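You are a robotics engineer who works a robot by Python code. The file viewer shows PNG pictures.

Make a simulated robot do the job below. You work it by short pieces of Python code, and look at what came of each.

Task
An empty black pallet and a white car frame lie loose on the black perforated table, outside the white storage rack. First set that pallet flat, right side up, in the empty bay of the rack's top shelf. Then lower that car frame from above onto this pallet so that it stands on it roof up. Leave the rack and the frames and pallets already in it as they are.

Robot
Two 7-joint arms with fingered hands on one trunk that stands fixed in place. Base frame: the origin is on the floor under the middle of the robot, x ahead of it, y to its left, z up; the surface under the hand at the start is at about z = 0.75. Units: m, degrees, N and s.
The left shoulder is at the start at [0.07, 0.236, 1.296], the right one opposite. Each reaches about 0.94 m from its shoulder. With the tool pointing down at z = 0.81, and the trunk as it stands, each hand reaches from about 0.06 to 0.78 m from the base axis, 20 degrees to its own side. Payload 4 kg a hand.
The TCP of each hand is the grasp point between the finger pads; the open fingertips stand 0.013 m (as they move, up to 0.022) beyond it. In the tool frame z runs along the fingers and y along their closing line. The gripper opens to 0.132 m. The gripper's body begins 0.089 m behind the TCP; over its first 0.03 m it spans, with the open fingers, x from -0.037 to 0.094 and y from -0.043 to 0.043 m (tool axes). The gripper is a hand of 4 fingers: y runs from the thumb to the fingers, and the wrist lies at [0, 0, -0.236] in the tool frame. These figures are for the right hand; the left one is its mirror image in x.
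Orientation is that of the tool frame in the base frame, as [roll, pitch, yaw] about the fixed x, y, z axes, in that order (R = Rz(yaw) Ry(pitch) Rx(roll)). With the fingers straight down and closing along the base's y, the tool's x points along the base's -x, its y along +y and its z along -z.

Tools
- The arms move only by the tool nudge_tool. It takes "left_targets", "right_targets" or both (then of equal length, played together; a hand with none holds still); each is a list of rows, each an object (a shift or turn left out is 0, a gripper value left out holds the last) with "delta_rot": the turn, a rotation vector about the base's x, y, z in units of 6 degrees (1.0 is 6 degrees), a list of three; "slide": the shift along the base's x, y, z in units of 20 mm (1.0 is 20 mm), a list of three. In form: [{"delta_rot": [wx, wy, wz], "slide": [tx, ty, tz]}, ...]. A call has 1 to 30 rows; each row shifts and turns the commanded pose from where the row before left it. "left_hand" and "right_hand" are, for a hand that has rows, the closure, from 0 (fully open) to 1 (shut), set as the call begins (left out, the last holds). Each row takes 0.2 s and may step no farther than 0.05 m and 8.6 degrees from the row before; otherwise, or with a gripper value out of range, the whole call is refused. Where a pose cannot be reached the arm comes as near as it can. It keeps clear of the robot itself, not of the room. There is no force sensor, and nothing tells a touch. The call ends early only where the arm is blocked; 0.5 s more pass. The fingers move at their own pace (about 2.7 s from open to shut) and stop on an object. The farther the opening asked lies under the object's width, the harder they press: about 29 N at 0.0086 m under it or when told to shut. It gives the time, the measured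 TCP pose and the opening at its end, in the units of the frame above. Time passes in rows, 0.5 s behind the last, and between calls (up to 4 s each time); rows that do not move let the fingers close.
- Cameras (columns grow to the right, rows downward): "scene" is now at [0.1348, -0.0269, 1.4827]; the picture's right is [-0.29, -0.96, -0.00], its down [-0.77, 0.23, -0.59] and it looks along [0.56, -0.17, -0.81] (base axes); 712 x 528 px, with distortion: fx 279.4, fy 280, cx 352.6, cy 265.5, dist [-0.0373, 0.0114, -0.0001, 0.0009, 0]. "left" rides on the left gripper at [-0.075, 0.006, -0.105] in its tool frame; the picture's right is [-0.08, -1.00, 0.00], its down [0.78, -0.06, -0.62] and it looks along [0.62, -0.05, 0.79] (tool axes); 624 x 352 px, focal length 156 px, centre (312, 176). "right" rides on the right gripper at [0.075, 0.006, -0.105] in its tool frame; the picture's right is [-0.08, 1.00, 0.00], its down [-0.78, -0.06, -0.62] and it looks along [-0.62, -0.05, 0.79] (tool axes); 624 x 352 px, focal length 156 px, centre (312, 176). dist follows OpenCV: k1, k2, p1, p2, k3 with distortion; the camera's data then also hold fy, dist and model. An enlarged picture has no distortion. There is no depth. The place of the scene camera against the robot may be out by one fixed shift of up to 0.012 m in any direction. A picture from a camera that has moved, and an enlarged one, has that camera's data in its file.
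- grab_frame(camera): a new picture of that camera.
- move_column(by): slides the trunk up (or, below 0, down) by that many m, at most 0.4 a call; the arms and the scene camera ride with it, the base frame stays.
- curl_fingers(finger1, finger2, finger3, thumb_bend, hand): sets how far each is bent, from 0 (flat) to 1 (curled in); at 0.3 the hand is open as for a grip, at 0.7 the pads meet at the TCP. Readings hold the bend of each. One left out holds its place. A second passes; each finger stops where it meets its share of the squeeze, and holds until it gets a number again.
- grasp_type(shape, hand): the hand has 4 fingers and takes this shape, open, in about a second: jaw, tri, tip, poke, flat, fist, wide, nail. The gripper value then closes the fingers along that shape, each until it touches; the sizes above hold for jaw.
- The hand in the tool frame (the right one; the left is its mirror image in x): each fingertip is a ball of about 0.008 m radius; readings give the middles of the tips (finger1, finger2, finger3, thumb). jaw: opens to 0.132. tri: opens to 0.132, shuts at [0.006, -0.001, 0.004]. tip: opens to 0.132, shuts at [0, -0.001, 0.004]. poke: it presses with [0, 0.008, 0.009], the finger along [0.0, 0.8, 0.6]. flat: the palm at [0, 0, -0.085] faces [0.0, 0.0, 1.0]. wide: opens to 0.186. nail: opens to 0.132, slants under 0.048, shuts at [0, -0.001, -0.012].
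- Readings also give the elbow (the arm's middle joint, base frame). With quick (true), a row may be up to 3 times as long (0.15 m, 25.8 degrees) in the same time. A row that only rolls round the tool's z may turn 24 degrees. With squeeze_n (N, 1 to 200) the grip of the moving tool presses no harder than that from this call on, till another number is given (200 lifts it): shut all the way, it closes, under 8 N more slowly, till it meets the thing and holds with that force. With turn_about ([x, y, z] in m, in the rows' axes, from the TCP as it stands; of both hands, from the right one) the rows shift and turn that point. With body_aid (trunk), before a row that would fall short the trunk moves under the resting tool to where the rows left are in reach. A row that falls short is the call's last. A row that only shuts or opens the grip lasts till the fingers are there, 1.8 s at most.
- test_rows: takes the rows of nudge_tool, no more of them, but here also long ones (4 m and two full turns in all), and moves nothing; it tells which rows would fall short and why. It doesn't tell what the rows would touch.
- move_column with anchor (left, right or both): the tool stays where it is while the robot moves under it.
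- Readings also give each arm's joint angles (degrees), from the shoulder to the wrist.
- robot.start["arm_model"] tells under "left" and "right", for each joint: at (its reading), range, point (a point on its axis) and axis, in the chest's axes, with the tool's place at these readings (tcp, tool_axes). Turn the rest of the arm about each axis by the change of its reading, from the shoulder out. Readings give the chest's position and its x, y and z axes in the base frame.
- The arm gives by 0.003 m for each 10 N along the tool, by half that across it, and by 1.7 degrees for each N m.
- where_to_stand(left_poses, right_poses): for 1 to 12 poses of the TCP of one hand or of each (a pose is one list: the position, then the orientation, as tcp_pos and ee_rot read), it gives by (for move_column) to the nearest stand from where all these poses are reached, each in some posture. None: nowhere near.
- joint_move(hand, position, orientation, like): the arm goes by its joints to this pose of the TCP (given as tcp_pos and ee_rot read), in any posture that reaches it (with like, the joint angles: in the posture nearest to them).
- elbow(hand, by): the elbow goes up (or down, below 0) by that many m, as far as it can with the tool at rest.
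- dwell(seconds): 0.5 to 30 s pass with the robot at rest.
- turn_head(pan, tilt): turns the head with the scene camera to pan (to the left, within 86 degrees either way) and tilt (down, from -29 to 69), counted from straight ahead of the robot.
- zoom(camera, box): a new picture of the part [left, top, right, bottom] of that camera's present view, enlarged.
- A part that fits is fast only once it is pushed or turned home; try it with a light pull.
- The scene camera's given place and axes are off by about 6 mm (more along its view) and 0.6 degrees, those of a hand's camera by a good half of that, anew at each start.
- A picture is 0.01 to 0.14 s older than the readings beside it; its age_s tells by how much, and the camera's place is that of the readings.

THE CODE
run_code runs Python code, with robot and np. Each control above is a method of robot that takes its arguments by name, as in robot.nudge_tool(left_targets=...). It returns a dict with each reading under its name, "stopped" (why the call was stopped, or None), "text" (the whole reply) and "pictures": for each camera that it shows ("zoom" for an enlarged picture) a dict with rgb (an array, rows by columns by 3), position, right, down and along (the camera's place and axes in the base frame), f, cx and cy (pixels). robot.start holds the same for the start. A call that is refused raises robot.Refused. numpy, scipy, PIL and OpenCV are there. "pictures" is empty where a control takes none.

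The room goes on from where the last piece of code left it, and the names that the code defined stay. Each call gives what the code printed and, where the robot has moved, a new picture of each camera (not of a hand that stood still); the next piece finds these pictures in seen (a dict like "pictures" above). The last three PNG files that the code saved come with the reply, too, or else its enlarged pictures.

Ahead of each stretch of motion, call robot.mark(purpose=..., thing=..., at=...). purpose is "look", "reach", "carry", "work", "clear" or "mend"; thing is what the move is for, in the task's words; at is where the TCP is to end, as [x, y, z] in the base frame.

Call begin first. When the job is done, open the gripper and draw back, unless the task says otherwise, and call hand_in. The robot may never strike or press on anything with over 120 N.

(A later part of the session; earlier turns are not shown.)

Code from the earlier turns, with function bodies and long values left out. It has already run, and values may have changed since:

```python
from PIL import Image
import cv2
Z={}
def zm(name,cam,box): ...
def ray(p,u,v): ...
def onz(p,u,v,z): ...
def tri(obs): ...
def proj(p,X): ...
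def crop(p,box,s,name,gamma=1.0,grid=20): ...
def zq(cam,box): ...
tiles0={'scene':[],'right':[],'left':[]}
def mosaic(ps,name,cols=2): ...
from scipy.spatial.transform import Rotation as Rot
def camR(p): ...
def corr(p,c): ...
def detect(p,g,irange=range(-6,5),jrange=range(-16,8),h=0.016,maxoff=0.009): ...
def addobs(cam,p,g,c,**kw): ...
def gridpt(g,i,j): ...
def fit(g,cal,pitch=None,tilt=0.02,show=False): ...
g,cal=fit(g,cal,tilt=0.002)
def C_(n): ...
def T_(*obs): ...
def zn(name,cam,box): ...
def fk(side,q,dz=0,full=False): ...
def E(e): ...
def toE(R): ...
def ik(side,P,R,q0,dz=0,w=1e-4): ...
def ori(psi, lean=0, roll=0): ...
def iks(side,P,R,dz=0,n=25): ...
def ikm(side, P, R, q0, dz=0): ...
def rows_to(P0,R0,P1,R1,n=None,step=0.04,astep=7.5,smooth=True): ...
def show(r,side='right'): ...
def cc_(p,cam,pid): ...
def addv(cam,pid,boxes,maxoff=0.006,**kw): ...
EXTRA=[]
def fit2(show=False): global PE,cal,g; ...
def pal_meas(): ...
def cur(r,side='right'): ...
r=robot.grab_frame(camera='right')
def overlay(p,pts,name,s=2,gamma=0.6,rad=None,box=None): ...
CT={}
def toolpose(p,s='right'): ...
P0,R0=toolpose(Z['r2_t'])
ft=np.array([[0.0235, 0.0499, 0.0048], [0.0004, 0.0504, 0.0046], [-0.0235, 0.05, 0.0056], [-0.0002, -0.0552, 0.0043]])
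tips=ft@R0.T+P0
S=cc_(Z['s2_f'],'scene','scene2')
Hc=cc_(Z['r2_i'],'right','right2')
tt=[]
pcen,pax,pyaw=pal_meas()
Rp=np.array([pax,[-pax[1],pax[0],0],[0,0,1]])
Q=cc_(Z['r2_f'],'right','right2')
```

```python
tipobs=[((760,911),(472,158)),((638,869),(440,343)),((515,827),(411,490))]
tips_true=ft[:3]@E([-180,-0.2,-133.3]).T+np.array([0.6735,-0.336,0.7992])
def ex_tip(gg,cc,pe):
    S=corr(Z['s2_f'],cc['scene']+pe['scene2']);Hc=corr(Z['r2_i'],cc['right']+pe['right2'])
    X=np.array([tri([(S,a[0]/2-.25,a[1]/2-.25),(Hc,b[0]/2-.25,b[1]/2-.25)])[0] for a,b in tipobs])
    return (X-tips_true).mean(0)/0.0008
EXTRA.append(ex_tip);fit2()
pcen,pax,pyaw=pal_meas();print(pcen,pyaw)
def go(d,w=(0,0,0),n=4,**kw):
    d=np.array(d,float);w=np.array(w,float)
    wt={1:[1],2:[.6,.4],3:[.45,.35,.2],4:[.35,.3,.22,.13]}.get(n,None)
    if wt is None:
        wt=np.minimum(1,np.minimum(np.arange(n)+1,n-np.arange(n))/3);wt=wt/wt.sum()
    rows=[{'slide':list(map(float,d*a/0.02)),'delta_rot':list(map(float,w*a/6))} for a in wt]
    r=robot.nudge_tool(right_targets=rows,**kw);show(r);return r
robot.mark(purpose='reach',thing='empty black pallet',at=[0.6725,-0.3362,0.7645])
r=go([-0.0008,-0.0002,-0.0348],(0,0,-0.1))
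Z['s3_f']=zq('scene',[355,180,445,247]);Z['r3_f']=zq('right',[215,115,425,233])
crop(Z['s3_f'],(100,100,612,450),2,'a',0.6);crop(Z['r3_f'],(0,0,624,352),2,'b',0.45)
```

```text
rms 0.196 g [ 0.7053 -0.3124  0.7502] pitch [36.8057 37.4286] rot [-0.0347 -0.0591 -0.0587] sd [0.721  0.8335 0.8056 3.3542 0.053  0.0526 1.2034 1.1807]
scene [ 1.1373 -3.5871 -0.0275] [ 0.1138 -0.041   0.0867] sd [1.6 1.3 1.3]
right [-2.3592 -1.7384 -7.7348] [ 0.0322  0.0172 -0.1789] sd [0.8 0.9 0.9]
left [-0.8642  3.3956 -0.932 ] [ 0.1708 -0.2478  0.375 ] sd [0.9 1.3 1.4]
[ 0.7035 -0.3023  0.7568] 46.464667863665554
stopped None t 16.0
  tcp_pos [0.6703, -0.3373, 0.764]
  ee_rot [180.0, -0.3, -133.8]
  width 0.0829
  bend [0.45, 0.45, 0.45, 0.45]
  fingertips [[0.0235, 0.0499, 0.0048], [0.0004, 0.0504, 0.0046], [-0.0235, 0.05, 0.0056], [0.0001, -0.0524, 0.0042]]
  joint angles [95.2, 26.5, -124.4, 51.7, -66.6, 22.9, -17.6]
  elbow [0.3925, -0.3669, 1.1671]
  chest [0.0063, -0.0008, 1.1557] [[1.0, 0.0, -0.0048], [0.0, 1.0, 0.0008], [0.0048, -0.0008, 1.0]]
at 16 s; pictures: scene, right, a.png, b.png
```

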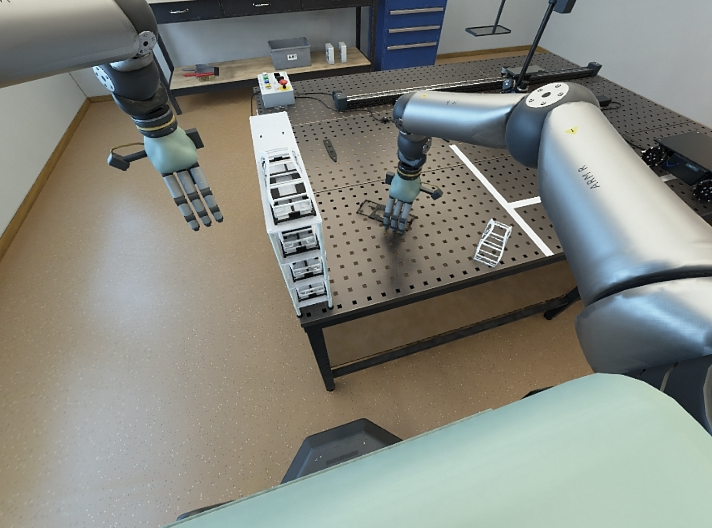

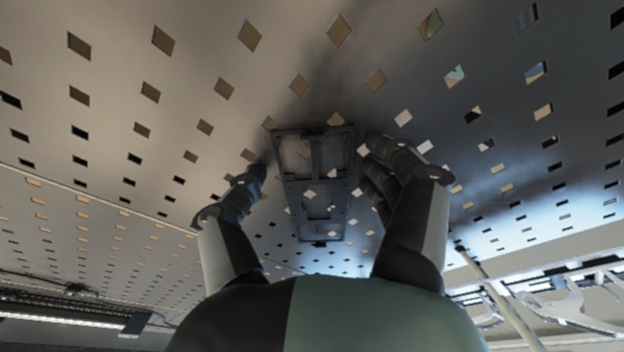

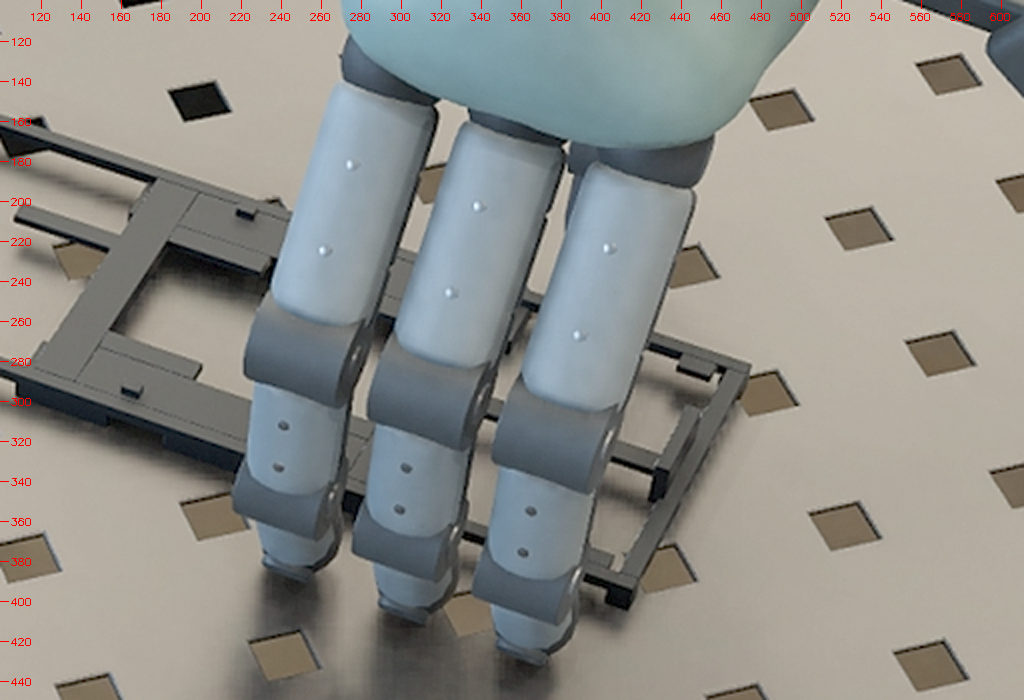

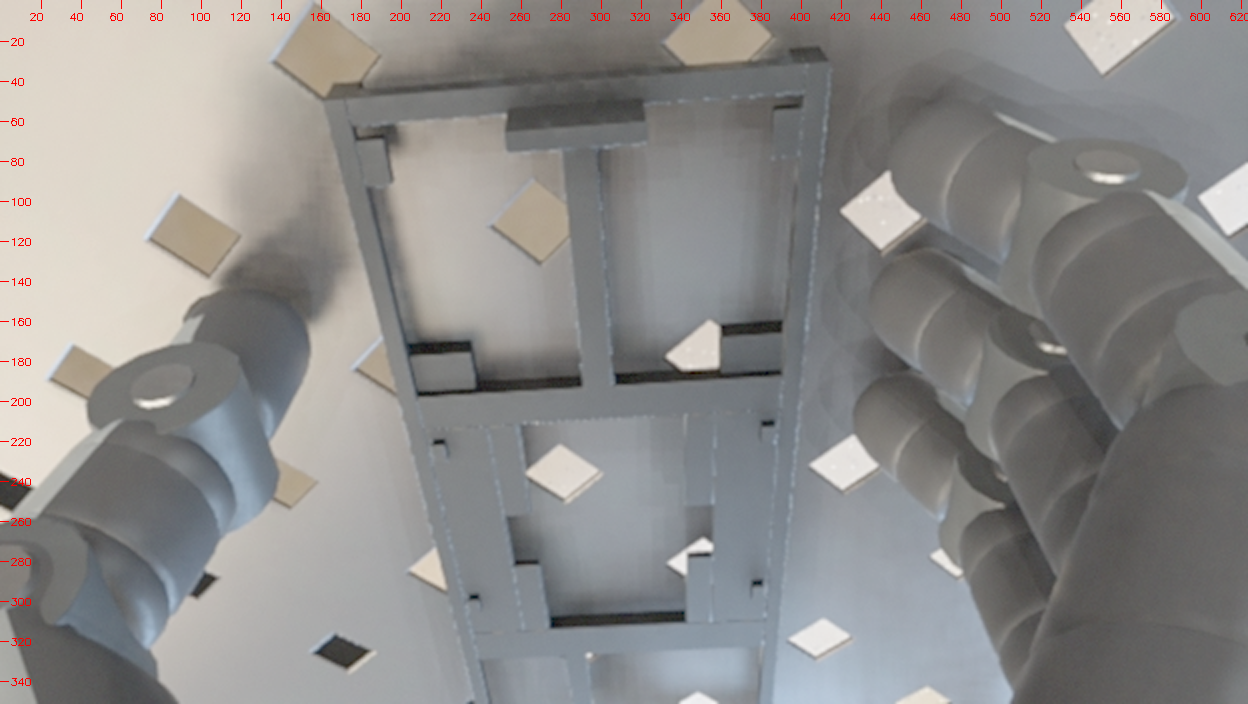

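```python
robot.mark(purpose='reach',thing='empty black pallet',at=[0.6705,-0.337,0.7636])
Zr={'slide':[0,0,0],'delta_rot':[0,0,0]}
r=robot.nudge_tool(right_targets=[{'slide':[0,0,-0.02],'delta_rot':[0,0,0.04]},Zr,Zr,Zr,Zr],right_hand=1.0,squeeze_n=10);show(r);print(r['text'])
Z['s4_f']=zq('scene',[355,180,445,247]);Z['r4_f']=zq('right',[215,115,425,233])
crop(Z['s4_f'],(0,100,612,450),2,'a',0.6);crop(Z['r4_f'],(0,0,624,352),2,'b',0.45)
```

```text
stopped None t 17.5
  tcp_pos [0.6707, -0.3362, 0.7644]
  ee_rot [179.8, -0.3, -133.3]
  width 0.0609
  bend [0.54, 0.53, 0.53, 0.49]
  fingertips [[0.0231, 0.0355, 0.0049], [0.0004, 0.035, 0.0057], [-0.0232, 0.036, 0.0055], [-0.0004, -0.0436, 0.0033]]
  joint angles [95.3, 26.6, -124.6, 51.9, -66.6, 23.0, -18.1]
  elbow [0.3917, -0.37, 1.1663]
  chest [0.006, -0.0006, 1.1557] [[1.0, 0.0, -0.0046], [0.0, 1.0, 0.0006], [0.0046, -0.0006, 1.0]]
time_s: 17.5
left_tcp_pos: [0.668, 0.151, 0.9597]
left_ee_rot: [-180.0, 0.2, -77.2]
left_width: 0.1317
left_shape: jaw
left_bend: [0.3, 0.3, 0.3, 0.3]
left_fingertips: [[-0.0223, 0.0741, 0.0048], [-0.0003, 0.0746, 0.0053], [0.024, 0.0743, 0.0049], [0.0006, -0.0761, 0.0048]]
left_joint angles: [116.3, 8.8, -127.2, 58.3, -76.2, 38.7, -31.6]
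left_elbow: [0.3883, 0.2642, 1.2895]
right_tcp_pos: [0.6707, -0.3362, 0.7644]
right_ee_rot: [179.8, -0.3, -133.3]
right_width: 0.0609
right_shape: jaw
right_bend: [0.54, 0.53, 0.53, 0.49]
right_fingertips: [[0.0231, 0.0355, 0.0049], [0.0004, 0.035, 0.0057], [-0.0232, 0.036, 0.0055], [-0.0004, -0.0436, 0.0033]]
right_joint angles: [95.3, 26.6, -124.6, 51.9, -66.6, 23.0, -18.1]
right_elbow: [0.3917, -0.37, 1.1663]
right joints allow a turn about the tool's z of: [200.0, -170.0]
trunk travel left (down, up): [-0.635, 0.305]
chest position: [0.006, -0.0006, 1.1557]
chest axes: [[1.0, 0.0, -0.0046], [0.0, 1.0, 0.0006], [0.0046, -0.0006, 1.0]]
head pan, tilt: [-16.8, 53.8]
at 17 s; pictures: scene, right, a.png, b.png
```

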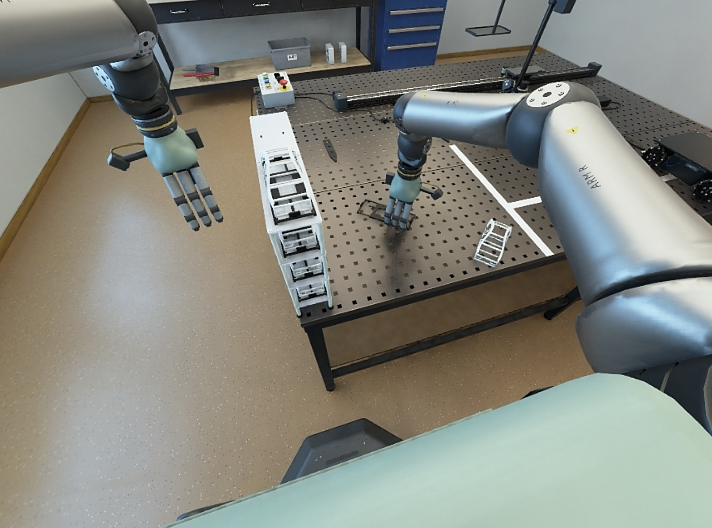

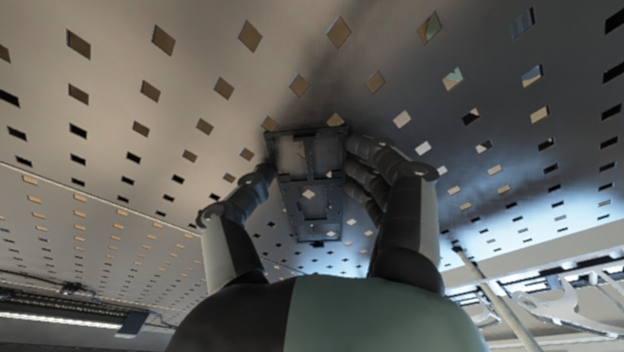

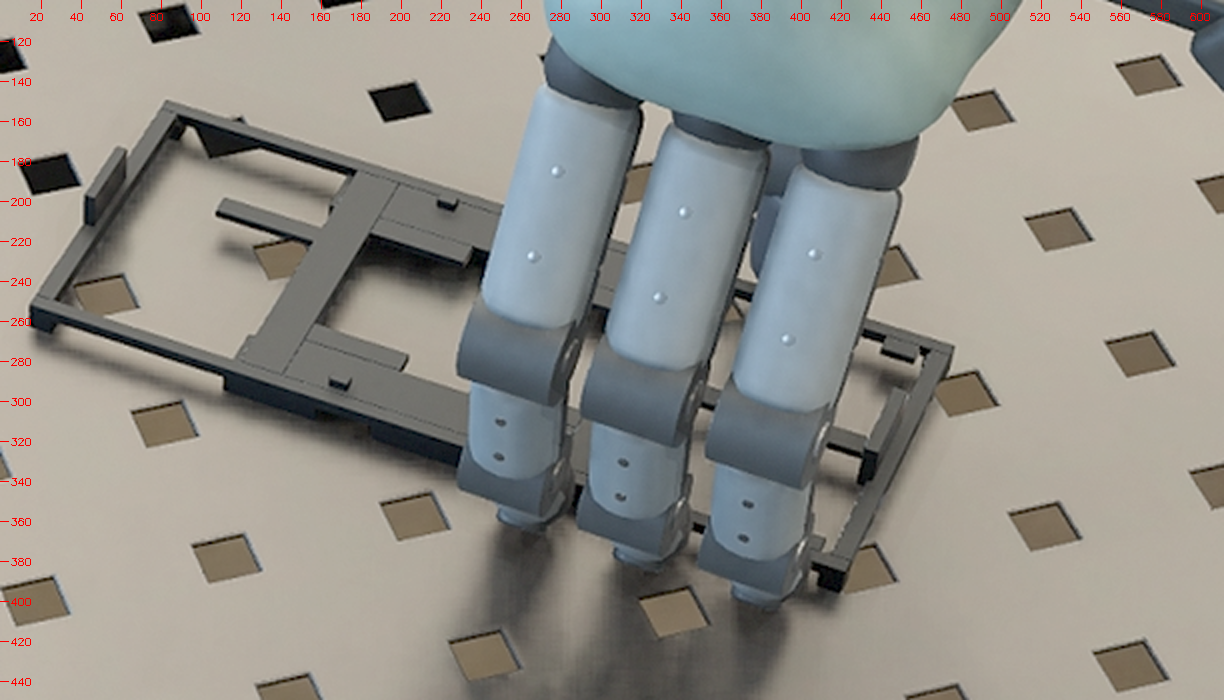

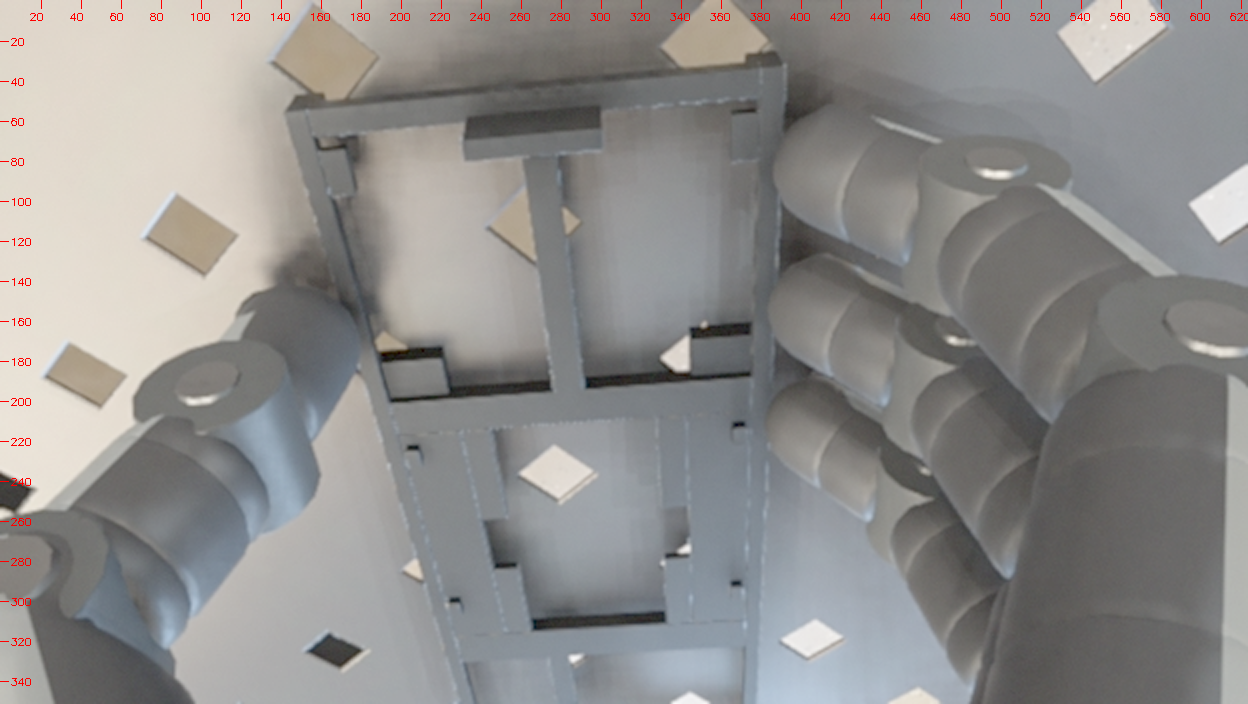

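```python
robot.mark(purpose='carry',thing='empty black pallet',at=[0.6707,-0.3362,0.825])
r=go([0,0,0.06],n=6)
Z['s5_f']=zq('scene',[350,160,445,230]);Z['r5_f']=zq('right',[215,115,425,233]);Z['r5_g']=zq('right',[215,150,425,268])
crop(Z['s5_f'],(0,100,712,526),2,'a',0.6);crop(Z['r5_f'],(0,0,624,352),2,'b',0.45)
```

```text
stopped None t 19.3
  tcp_pos [0.6713, -0.3349, 0.8239]
  ee_rot [179.8, -0.3, -133.3]
  width 0.024
  bend [0.64, 0.64, 0.64, 0.62]
  fingertips [[0.0234, 0.0176, 0.0053], [0.0003, 0.0173, 0.0049], [-0.0228, 0.0183, 0.0046], [0.0, -0.0236, 0.0038]]
  joint angles [101.4, 27.9, -123.6, 54.9, -72.2, 24.1, -18.9]
  elbow [0.3873, -0.3738, 1.2012]
  chest [0.0061, -0.0008, 1.1557] [[1.0, 0.0, -0.0047], [0.0, 1.0, 0.0007], [0.0047, -0.0007, 1.0]]
at 20 s; pictures: scene, right, a.png, b.png
```

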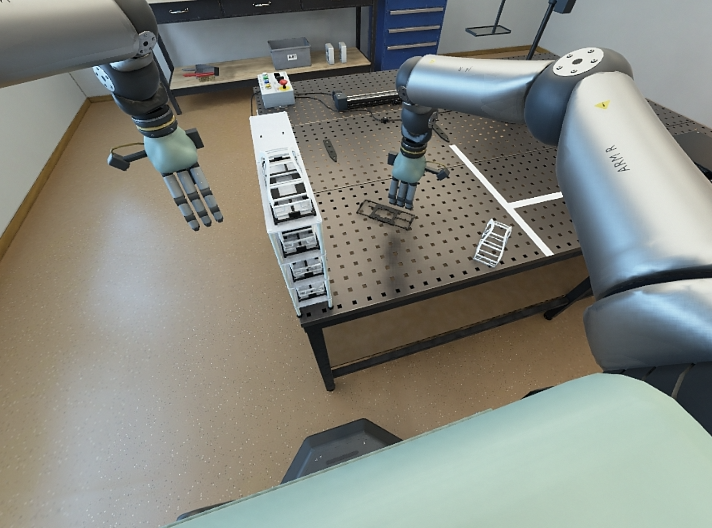

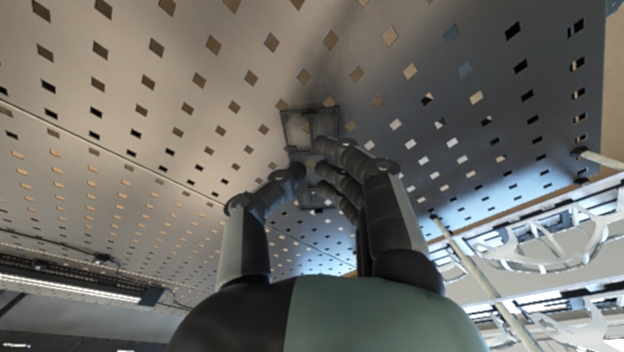

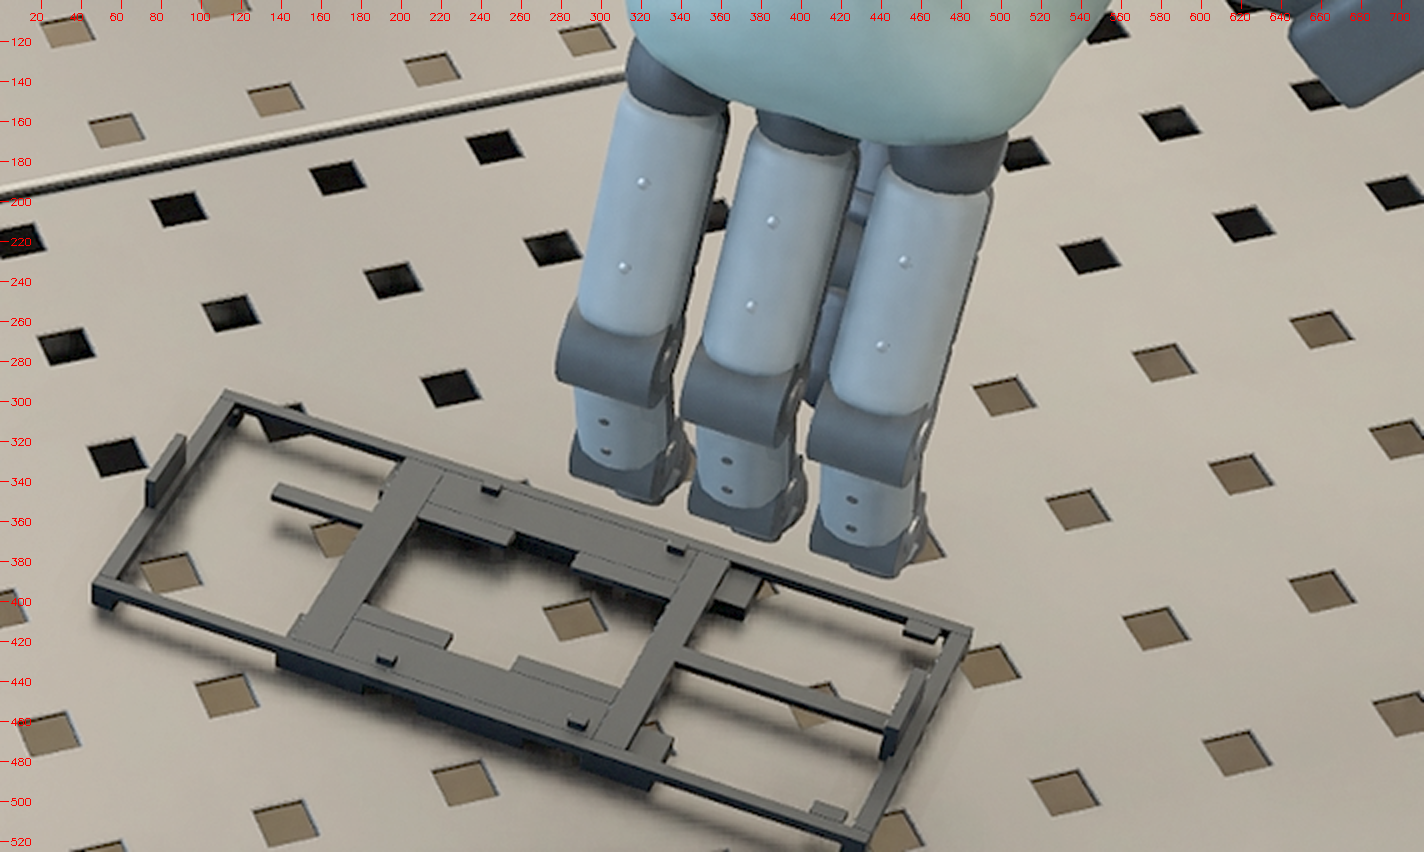

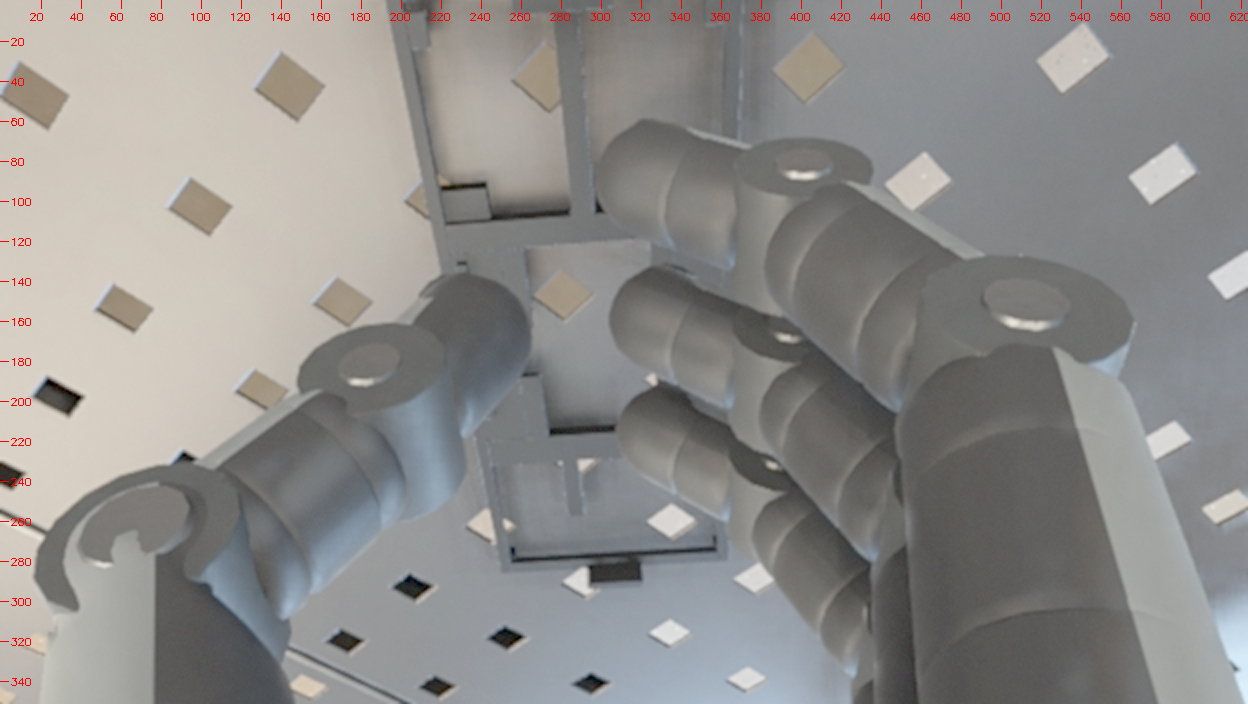

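```python
r=robot.dwell(seconds=0.5);show(r);r6=r
Z['r6_f']=zq('right',[255,125,375,215]);Z['s6_f']=zq('scene',[345,175,435,242])
R0c=CT['right'][1]@Rot.from_rotvec(cal['right'][3:]).as_matrix()
def toolcam(p,t):
    q=dict(p);q['position']=np.array(t);q['right'],q['down'],q['along']=R0c.T;return q
tnom=np.array([0.0745,0.0068,-0.1043]);t1=tnom+CT['right'][1]@cal['right'][:3];print(t1)
ft0=np.array(robot.start['right_fingertips']);ft3=np.array([[0.0235, 0.0499, 0.0048], [0.0004, 0.0504, 0.0046], [-0.0235, 0.05, 0.0056], [0.0001, -0.0524, 0.0042]])
ft4=np.array([[0.0231, 0.0355, 0.0049], [0.0004, 0.035, 0.0057], [-0.0232, 0.036, 0.0055], [-0.0004, -0.0436, 0.0033]]);ft6=np.array(r['right_fingertips'])
sets=[(tiles0['right'][2],ft0),(tiles0['right'][3],ft0),(Z['r2_i'],ft3),(Z['r2_t'],ft3),(Z['r4_f'],ft4),(Z['r6_f'],ft6)]
ims=[overlay(toolcam(p,t1),f,'tmp',s=2,gamma=0.45,rad=0.008) for p,f in sets]
mosaic([ims[0][:,900:],ims[1][:,900:]],'a');mosaic([ims[2],ims[3]],'b',1);mosaic([ims[4],ims[5]],'c',1)
```

```text
stopped None t 20.6
  tcp_pos [0.6718, -0.335, 0.8236]
  ee_rot [179.8, -0.3, -133.3]
  width 0.0
  bend [0.71, 0.71, 0.71, 0.7]
  fingertips [[0.0231, 0.0041, 0.0054], [0.0005, 0.005, 0.0068], [-0.0227, 0.0039, 0.0048], [-0.0002, -0.0098, 0.0033]]
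  joint angles [101.4, 27.8, -123.7, 54.7, -72.2, 24.2, -19.0]
  elbow [0.3881, -0.3742, 1.2026]
  chest [0.0062, -0.0007, 1.1557] [[1.0, 0.0, -0.0047], [0.0, 1.0, 0.0007], [0.0047, -0.0007, 1.0]]
[ 0.0808  0.0049 -0.1093]
at 21 s; pictures: scene, right, a.png, b.png, c.png
```

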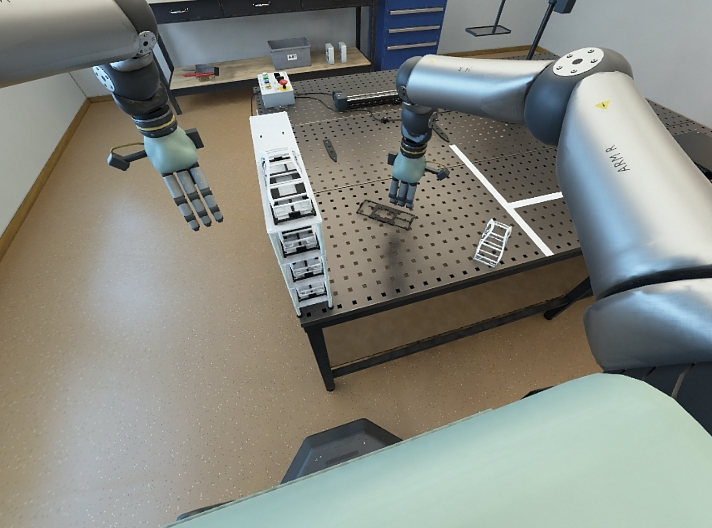

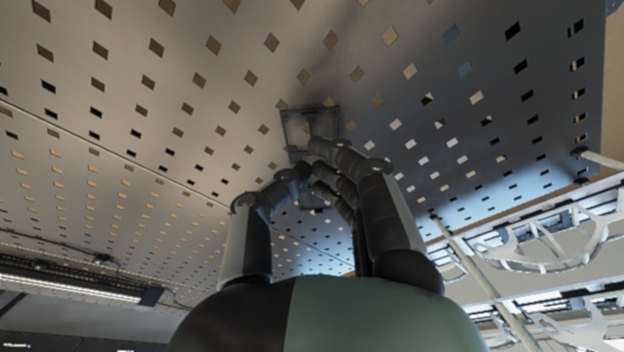

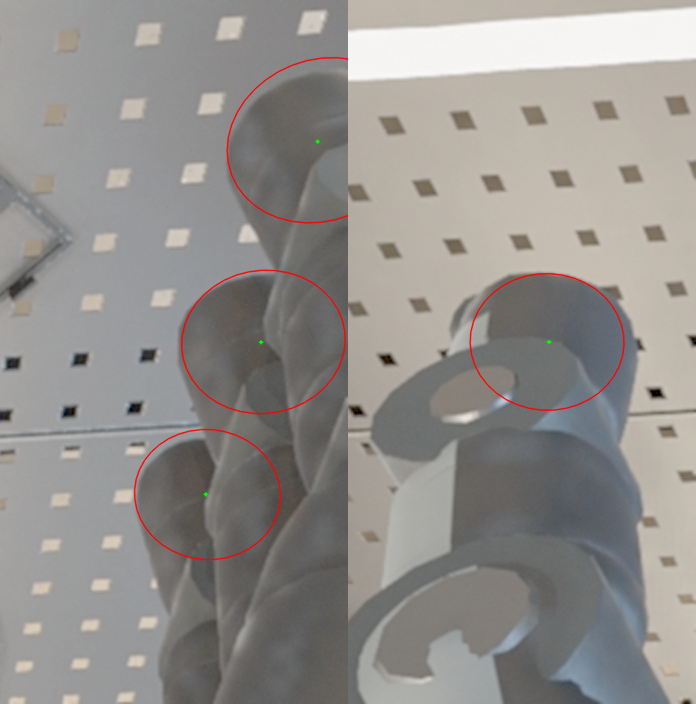

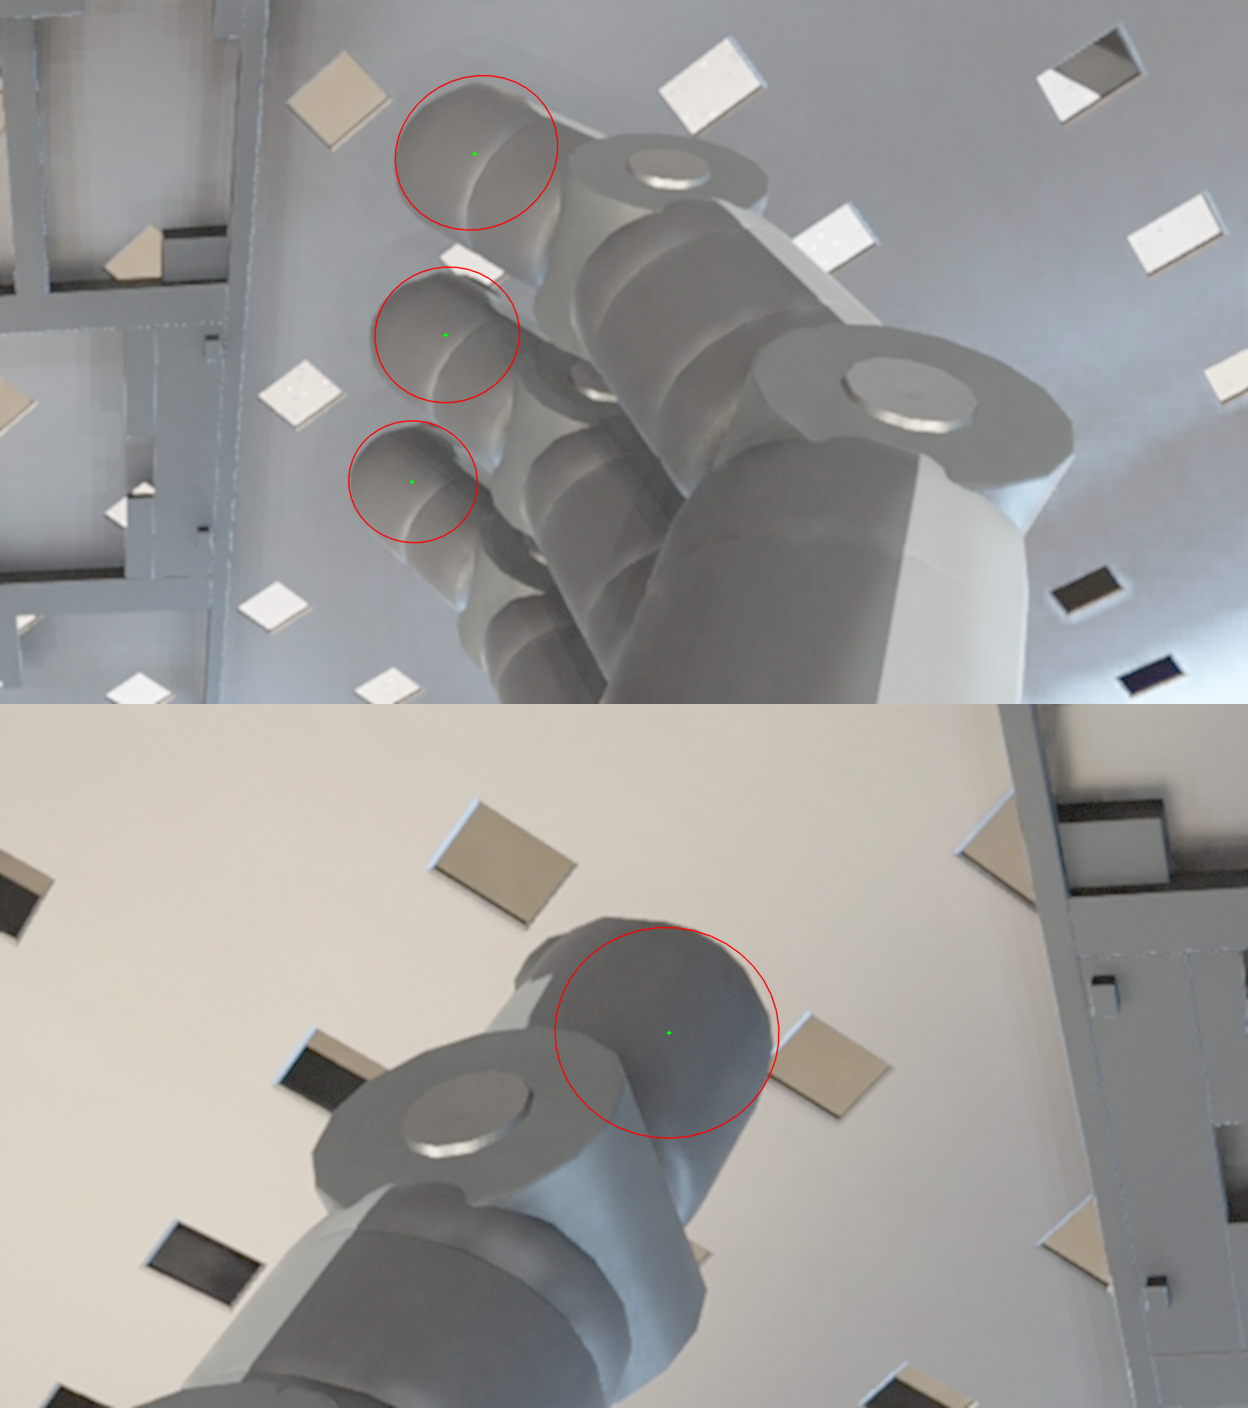

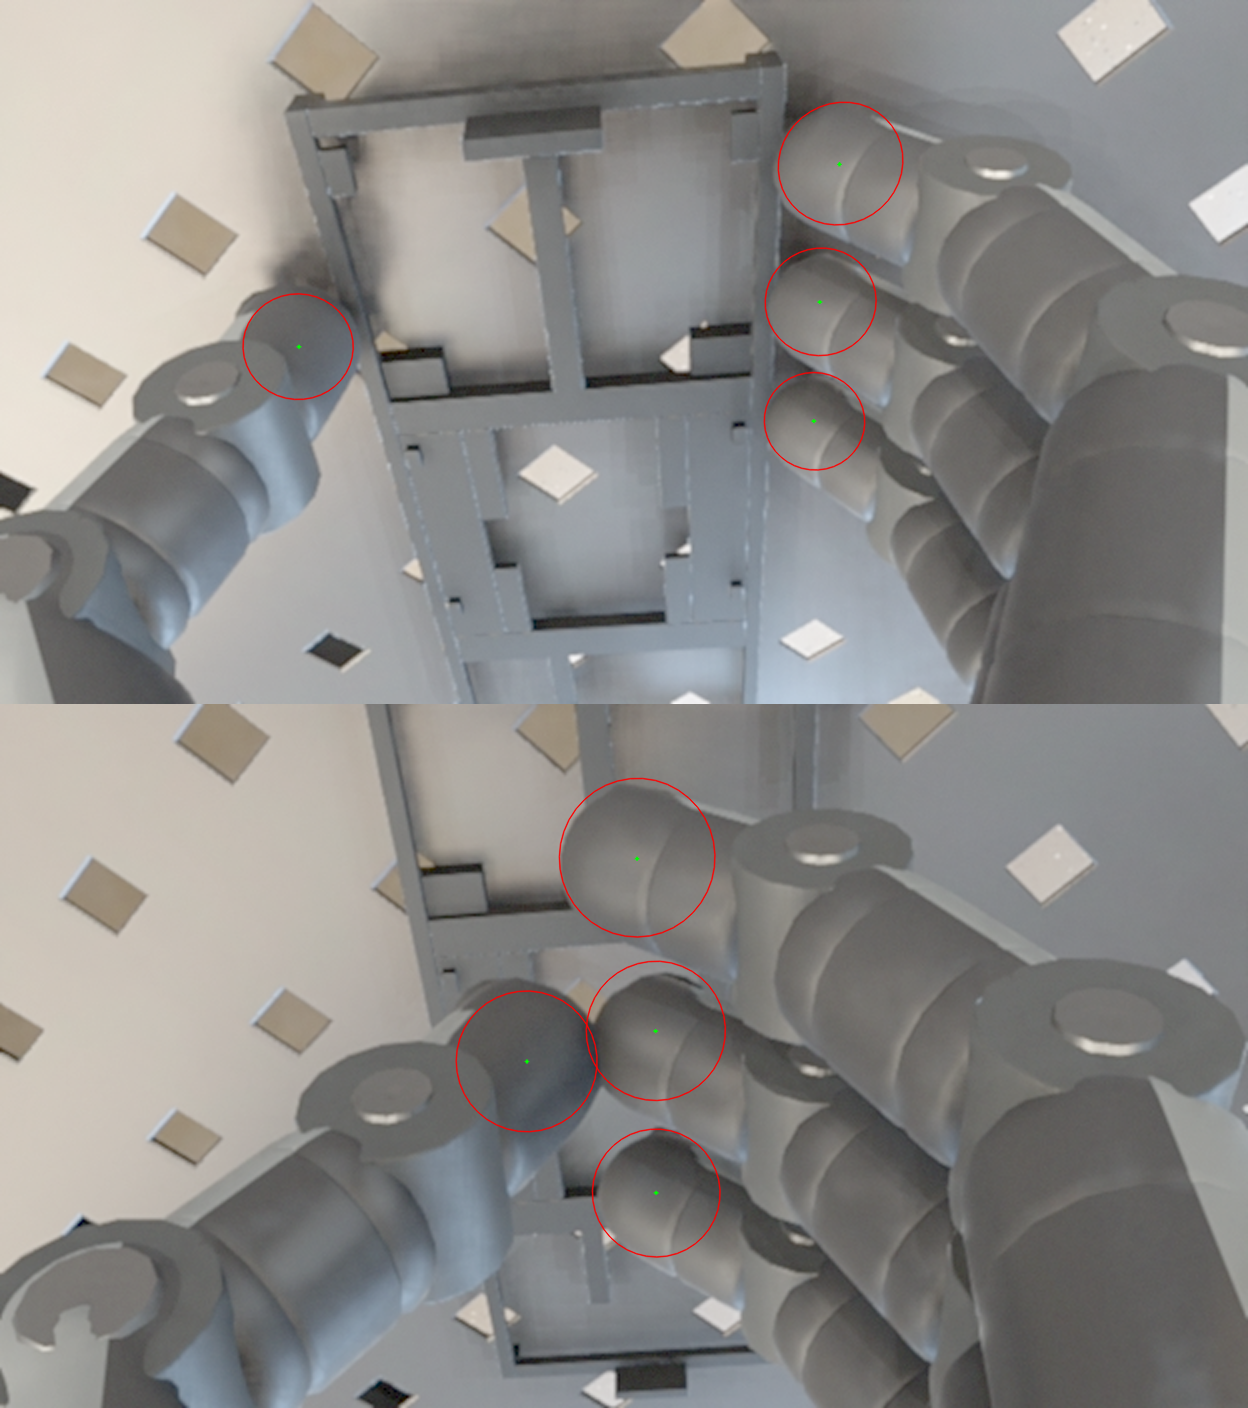

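```python
ps=addv('right','right6',[[200,0,440,135],[40,30,280,165],[340,0,580,135],[60,130,220,220]])
ps=addv('scene','scene6',[[325,215,465,320],[420,170,560,275]])
fit2()
def ortho(p,c,yaw,z,hx=0.095,hy=0.045,res=0.00016,gamma=0.5):
    a=np.radians(yaw);ex=np.array([np.cos(a),np.sin(a),0]);ey=np.array([-np.sin(a),np.cos(a),0])
    xs=np.arange(-hx,hx,res);ys=np.arange(hy,-hy,-res);gx,gy=np.meshgrid(xs,ys)
    X=np.array([c[0],c[1],z])+gx[...,None]*ex+gy[...,None]*ey
    uv=proj(p,X.reshape(-1,3)).astype(np.float32)
    im=cv2.remap(p['rgb'],uv[:,0].reshape(gx.shape),uv[:,1].reshape(gx.shape),cv2.INTER_CUBIC)
    im=np.ascontiguousarray((255*(im/255.)**gamma).astype(np.uint8))
    for x in np.arange(-0.1,0.101,0.01):
        u=int(round((x+hx)/res));cv2.line(im,(u,0),(u,8),(255,0,0),1);cv2.putText(im,str(int(round(x*1e3))),(u-10,20),0,0.35,(255,0,0),1)
    for y in np.arange(-0.1,0.101,0.01):
        v=int(round((hy-y)/res));cv2.line(im,(0,v),(8,v),(255,0,0),1);cv2.putText(im,str(int(round(y*1e3))),(10,v+4),0,0.35,(255,0,0),1)
    return im
pcen,pax,pyaw=pal_meas();print(pcen,pyaw)
zt=g[2]+0.0065
mosaic([ortho(cc_(Z['s4_f'],'scene','scene6'),pcen,pyaw,zt),ortho(cc_(Z['s6_f'],'scene','scene6'),pcen,pyaw,zt)],'a',1)
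Z['r6_p']=zq('right',[240,95,400,185]);Z['r6_q']=zq('right',[250,170,370,238])
mosaic([ortho(cc_(Z['r6_p'],'right','right6'),pcen,pyaw,zt),ortho(cc_(Z['r1_pal'],'right','right1'),pcen,pyaw,zt)],'b',1)
crop(Z['s6_f'],(70,160,560,470),3,'c',0.5)
```

```text
right6 4 [-0.9222 -1.0832] [0.1902 0.1   ]
right6 11 [-0.7037 -1.1209] [0.109  0.0976]
right6 5 [-1.4622 -1.0022] [0.2558 0.2688]
right6 2 [-0.6446 -1.0142] [0.0827 0.0142]
scene6 43 [-0.1632  0.0014] [0.043  0.0605]
scene6 79 [-0.0854 -0.0195] [0.0686 0.1694]
rms 0.199 g [ 0.7052 -0.3125  0.7502] pitch [36.7773 37.3987] rot [-0.0605 -0.0254 -0.0114] sd [0.7144 0.8083 0.8004 3.3151 0.0524 0.0522 1.1747 1.1347]
scene [ 1.4336 -4.0271  0.6198] [ 0.0843 -0.0378  0.0293] sd [1.6 1.2 1.3]
right [-2.3393 -1.3383 -7.2022] [ 0.0614  0.0209 -0.2107] sd [0.7 0.8 0.9]
left [-0.6902  2.9995 -0.6115] [ 0.1398 -0.2032  0.3525] sd [0.9 1.2 1.4]
[ 0.7034 -0.3024  0.7568] 46.548049187830166
at 21 s; pictures: a.png, b.png, c.png
```

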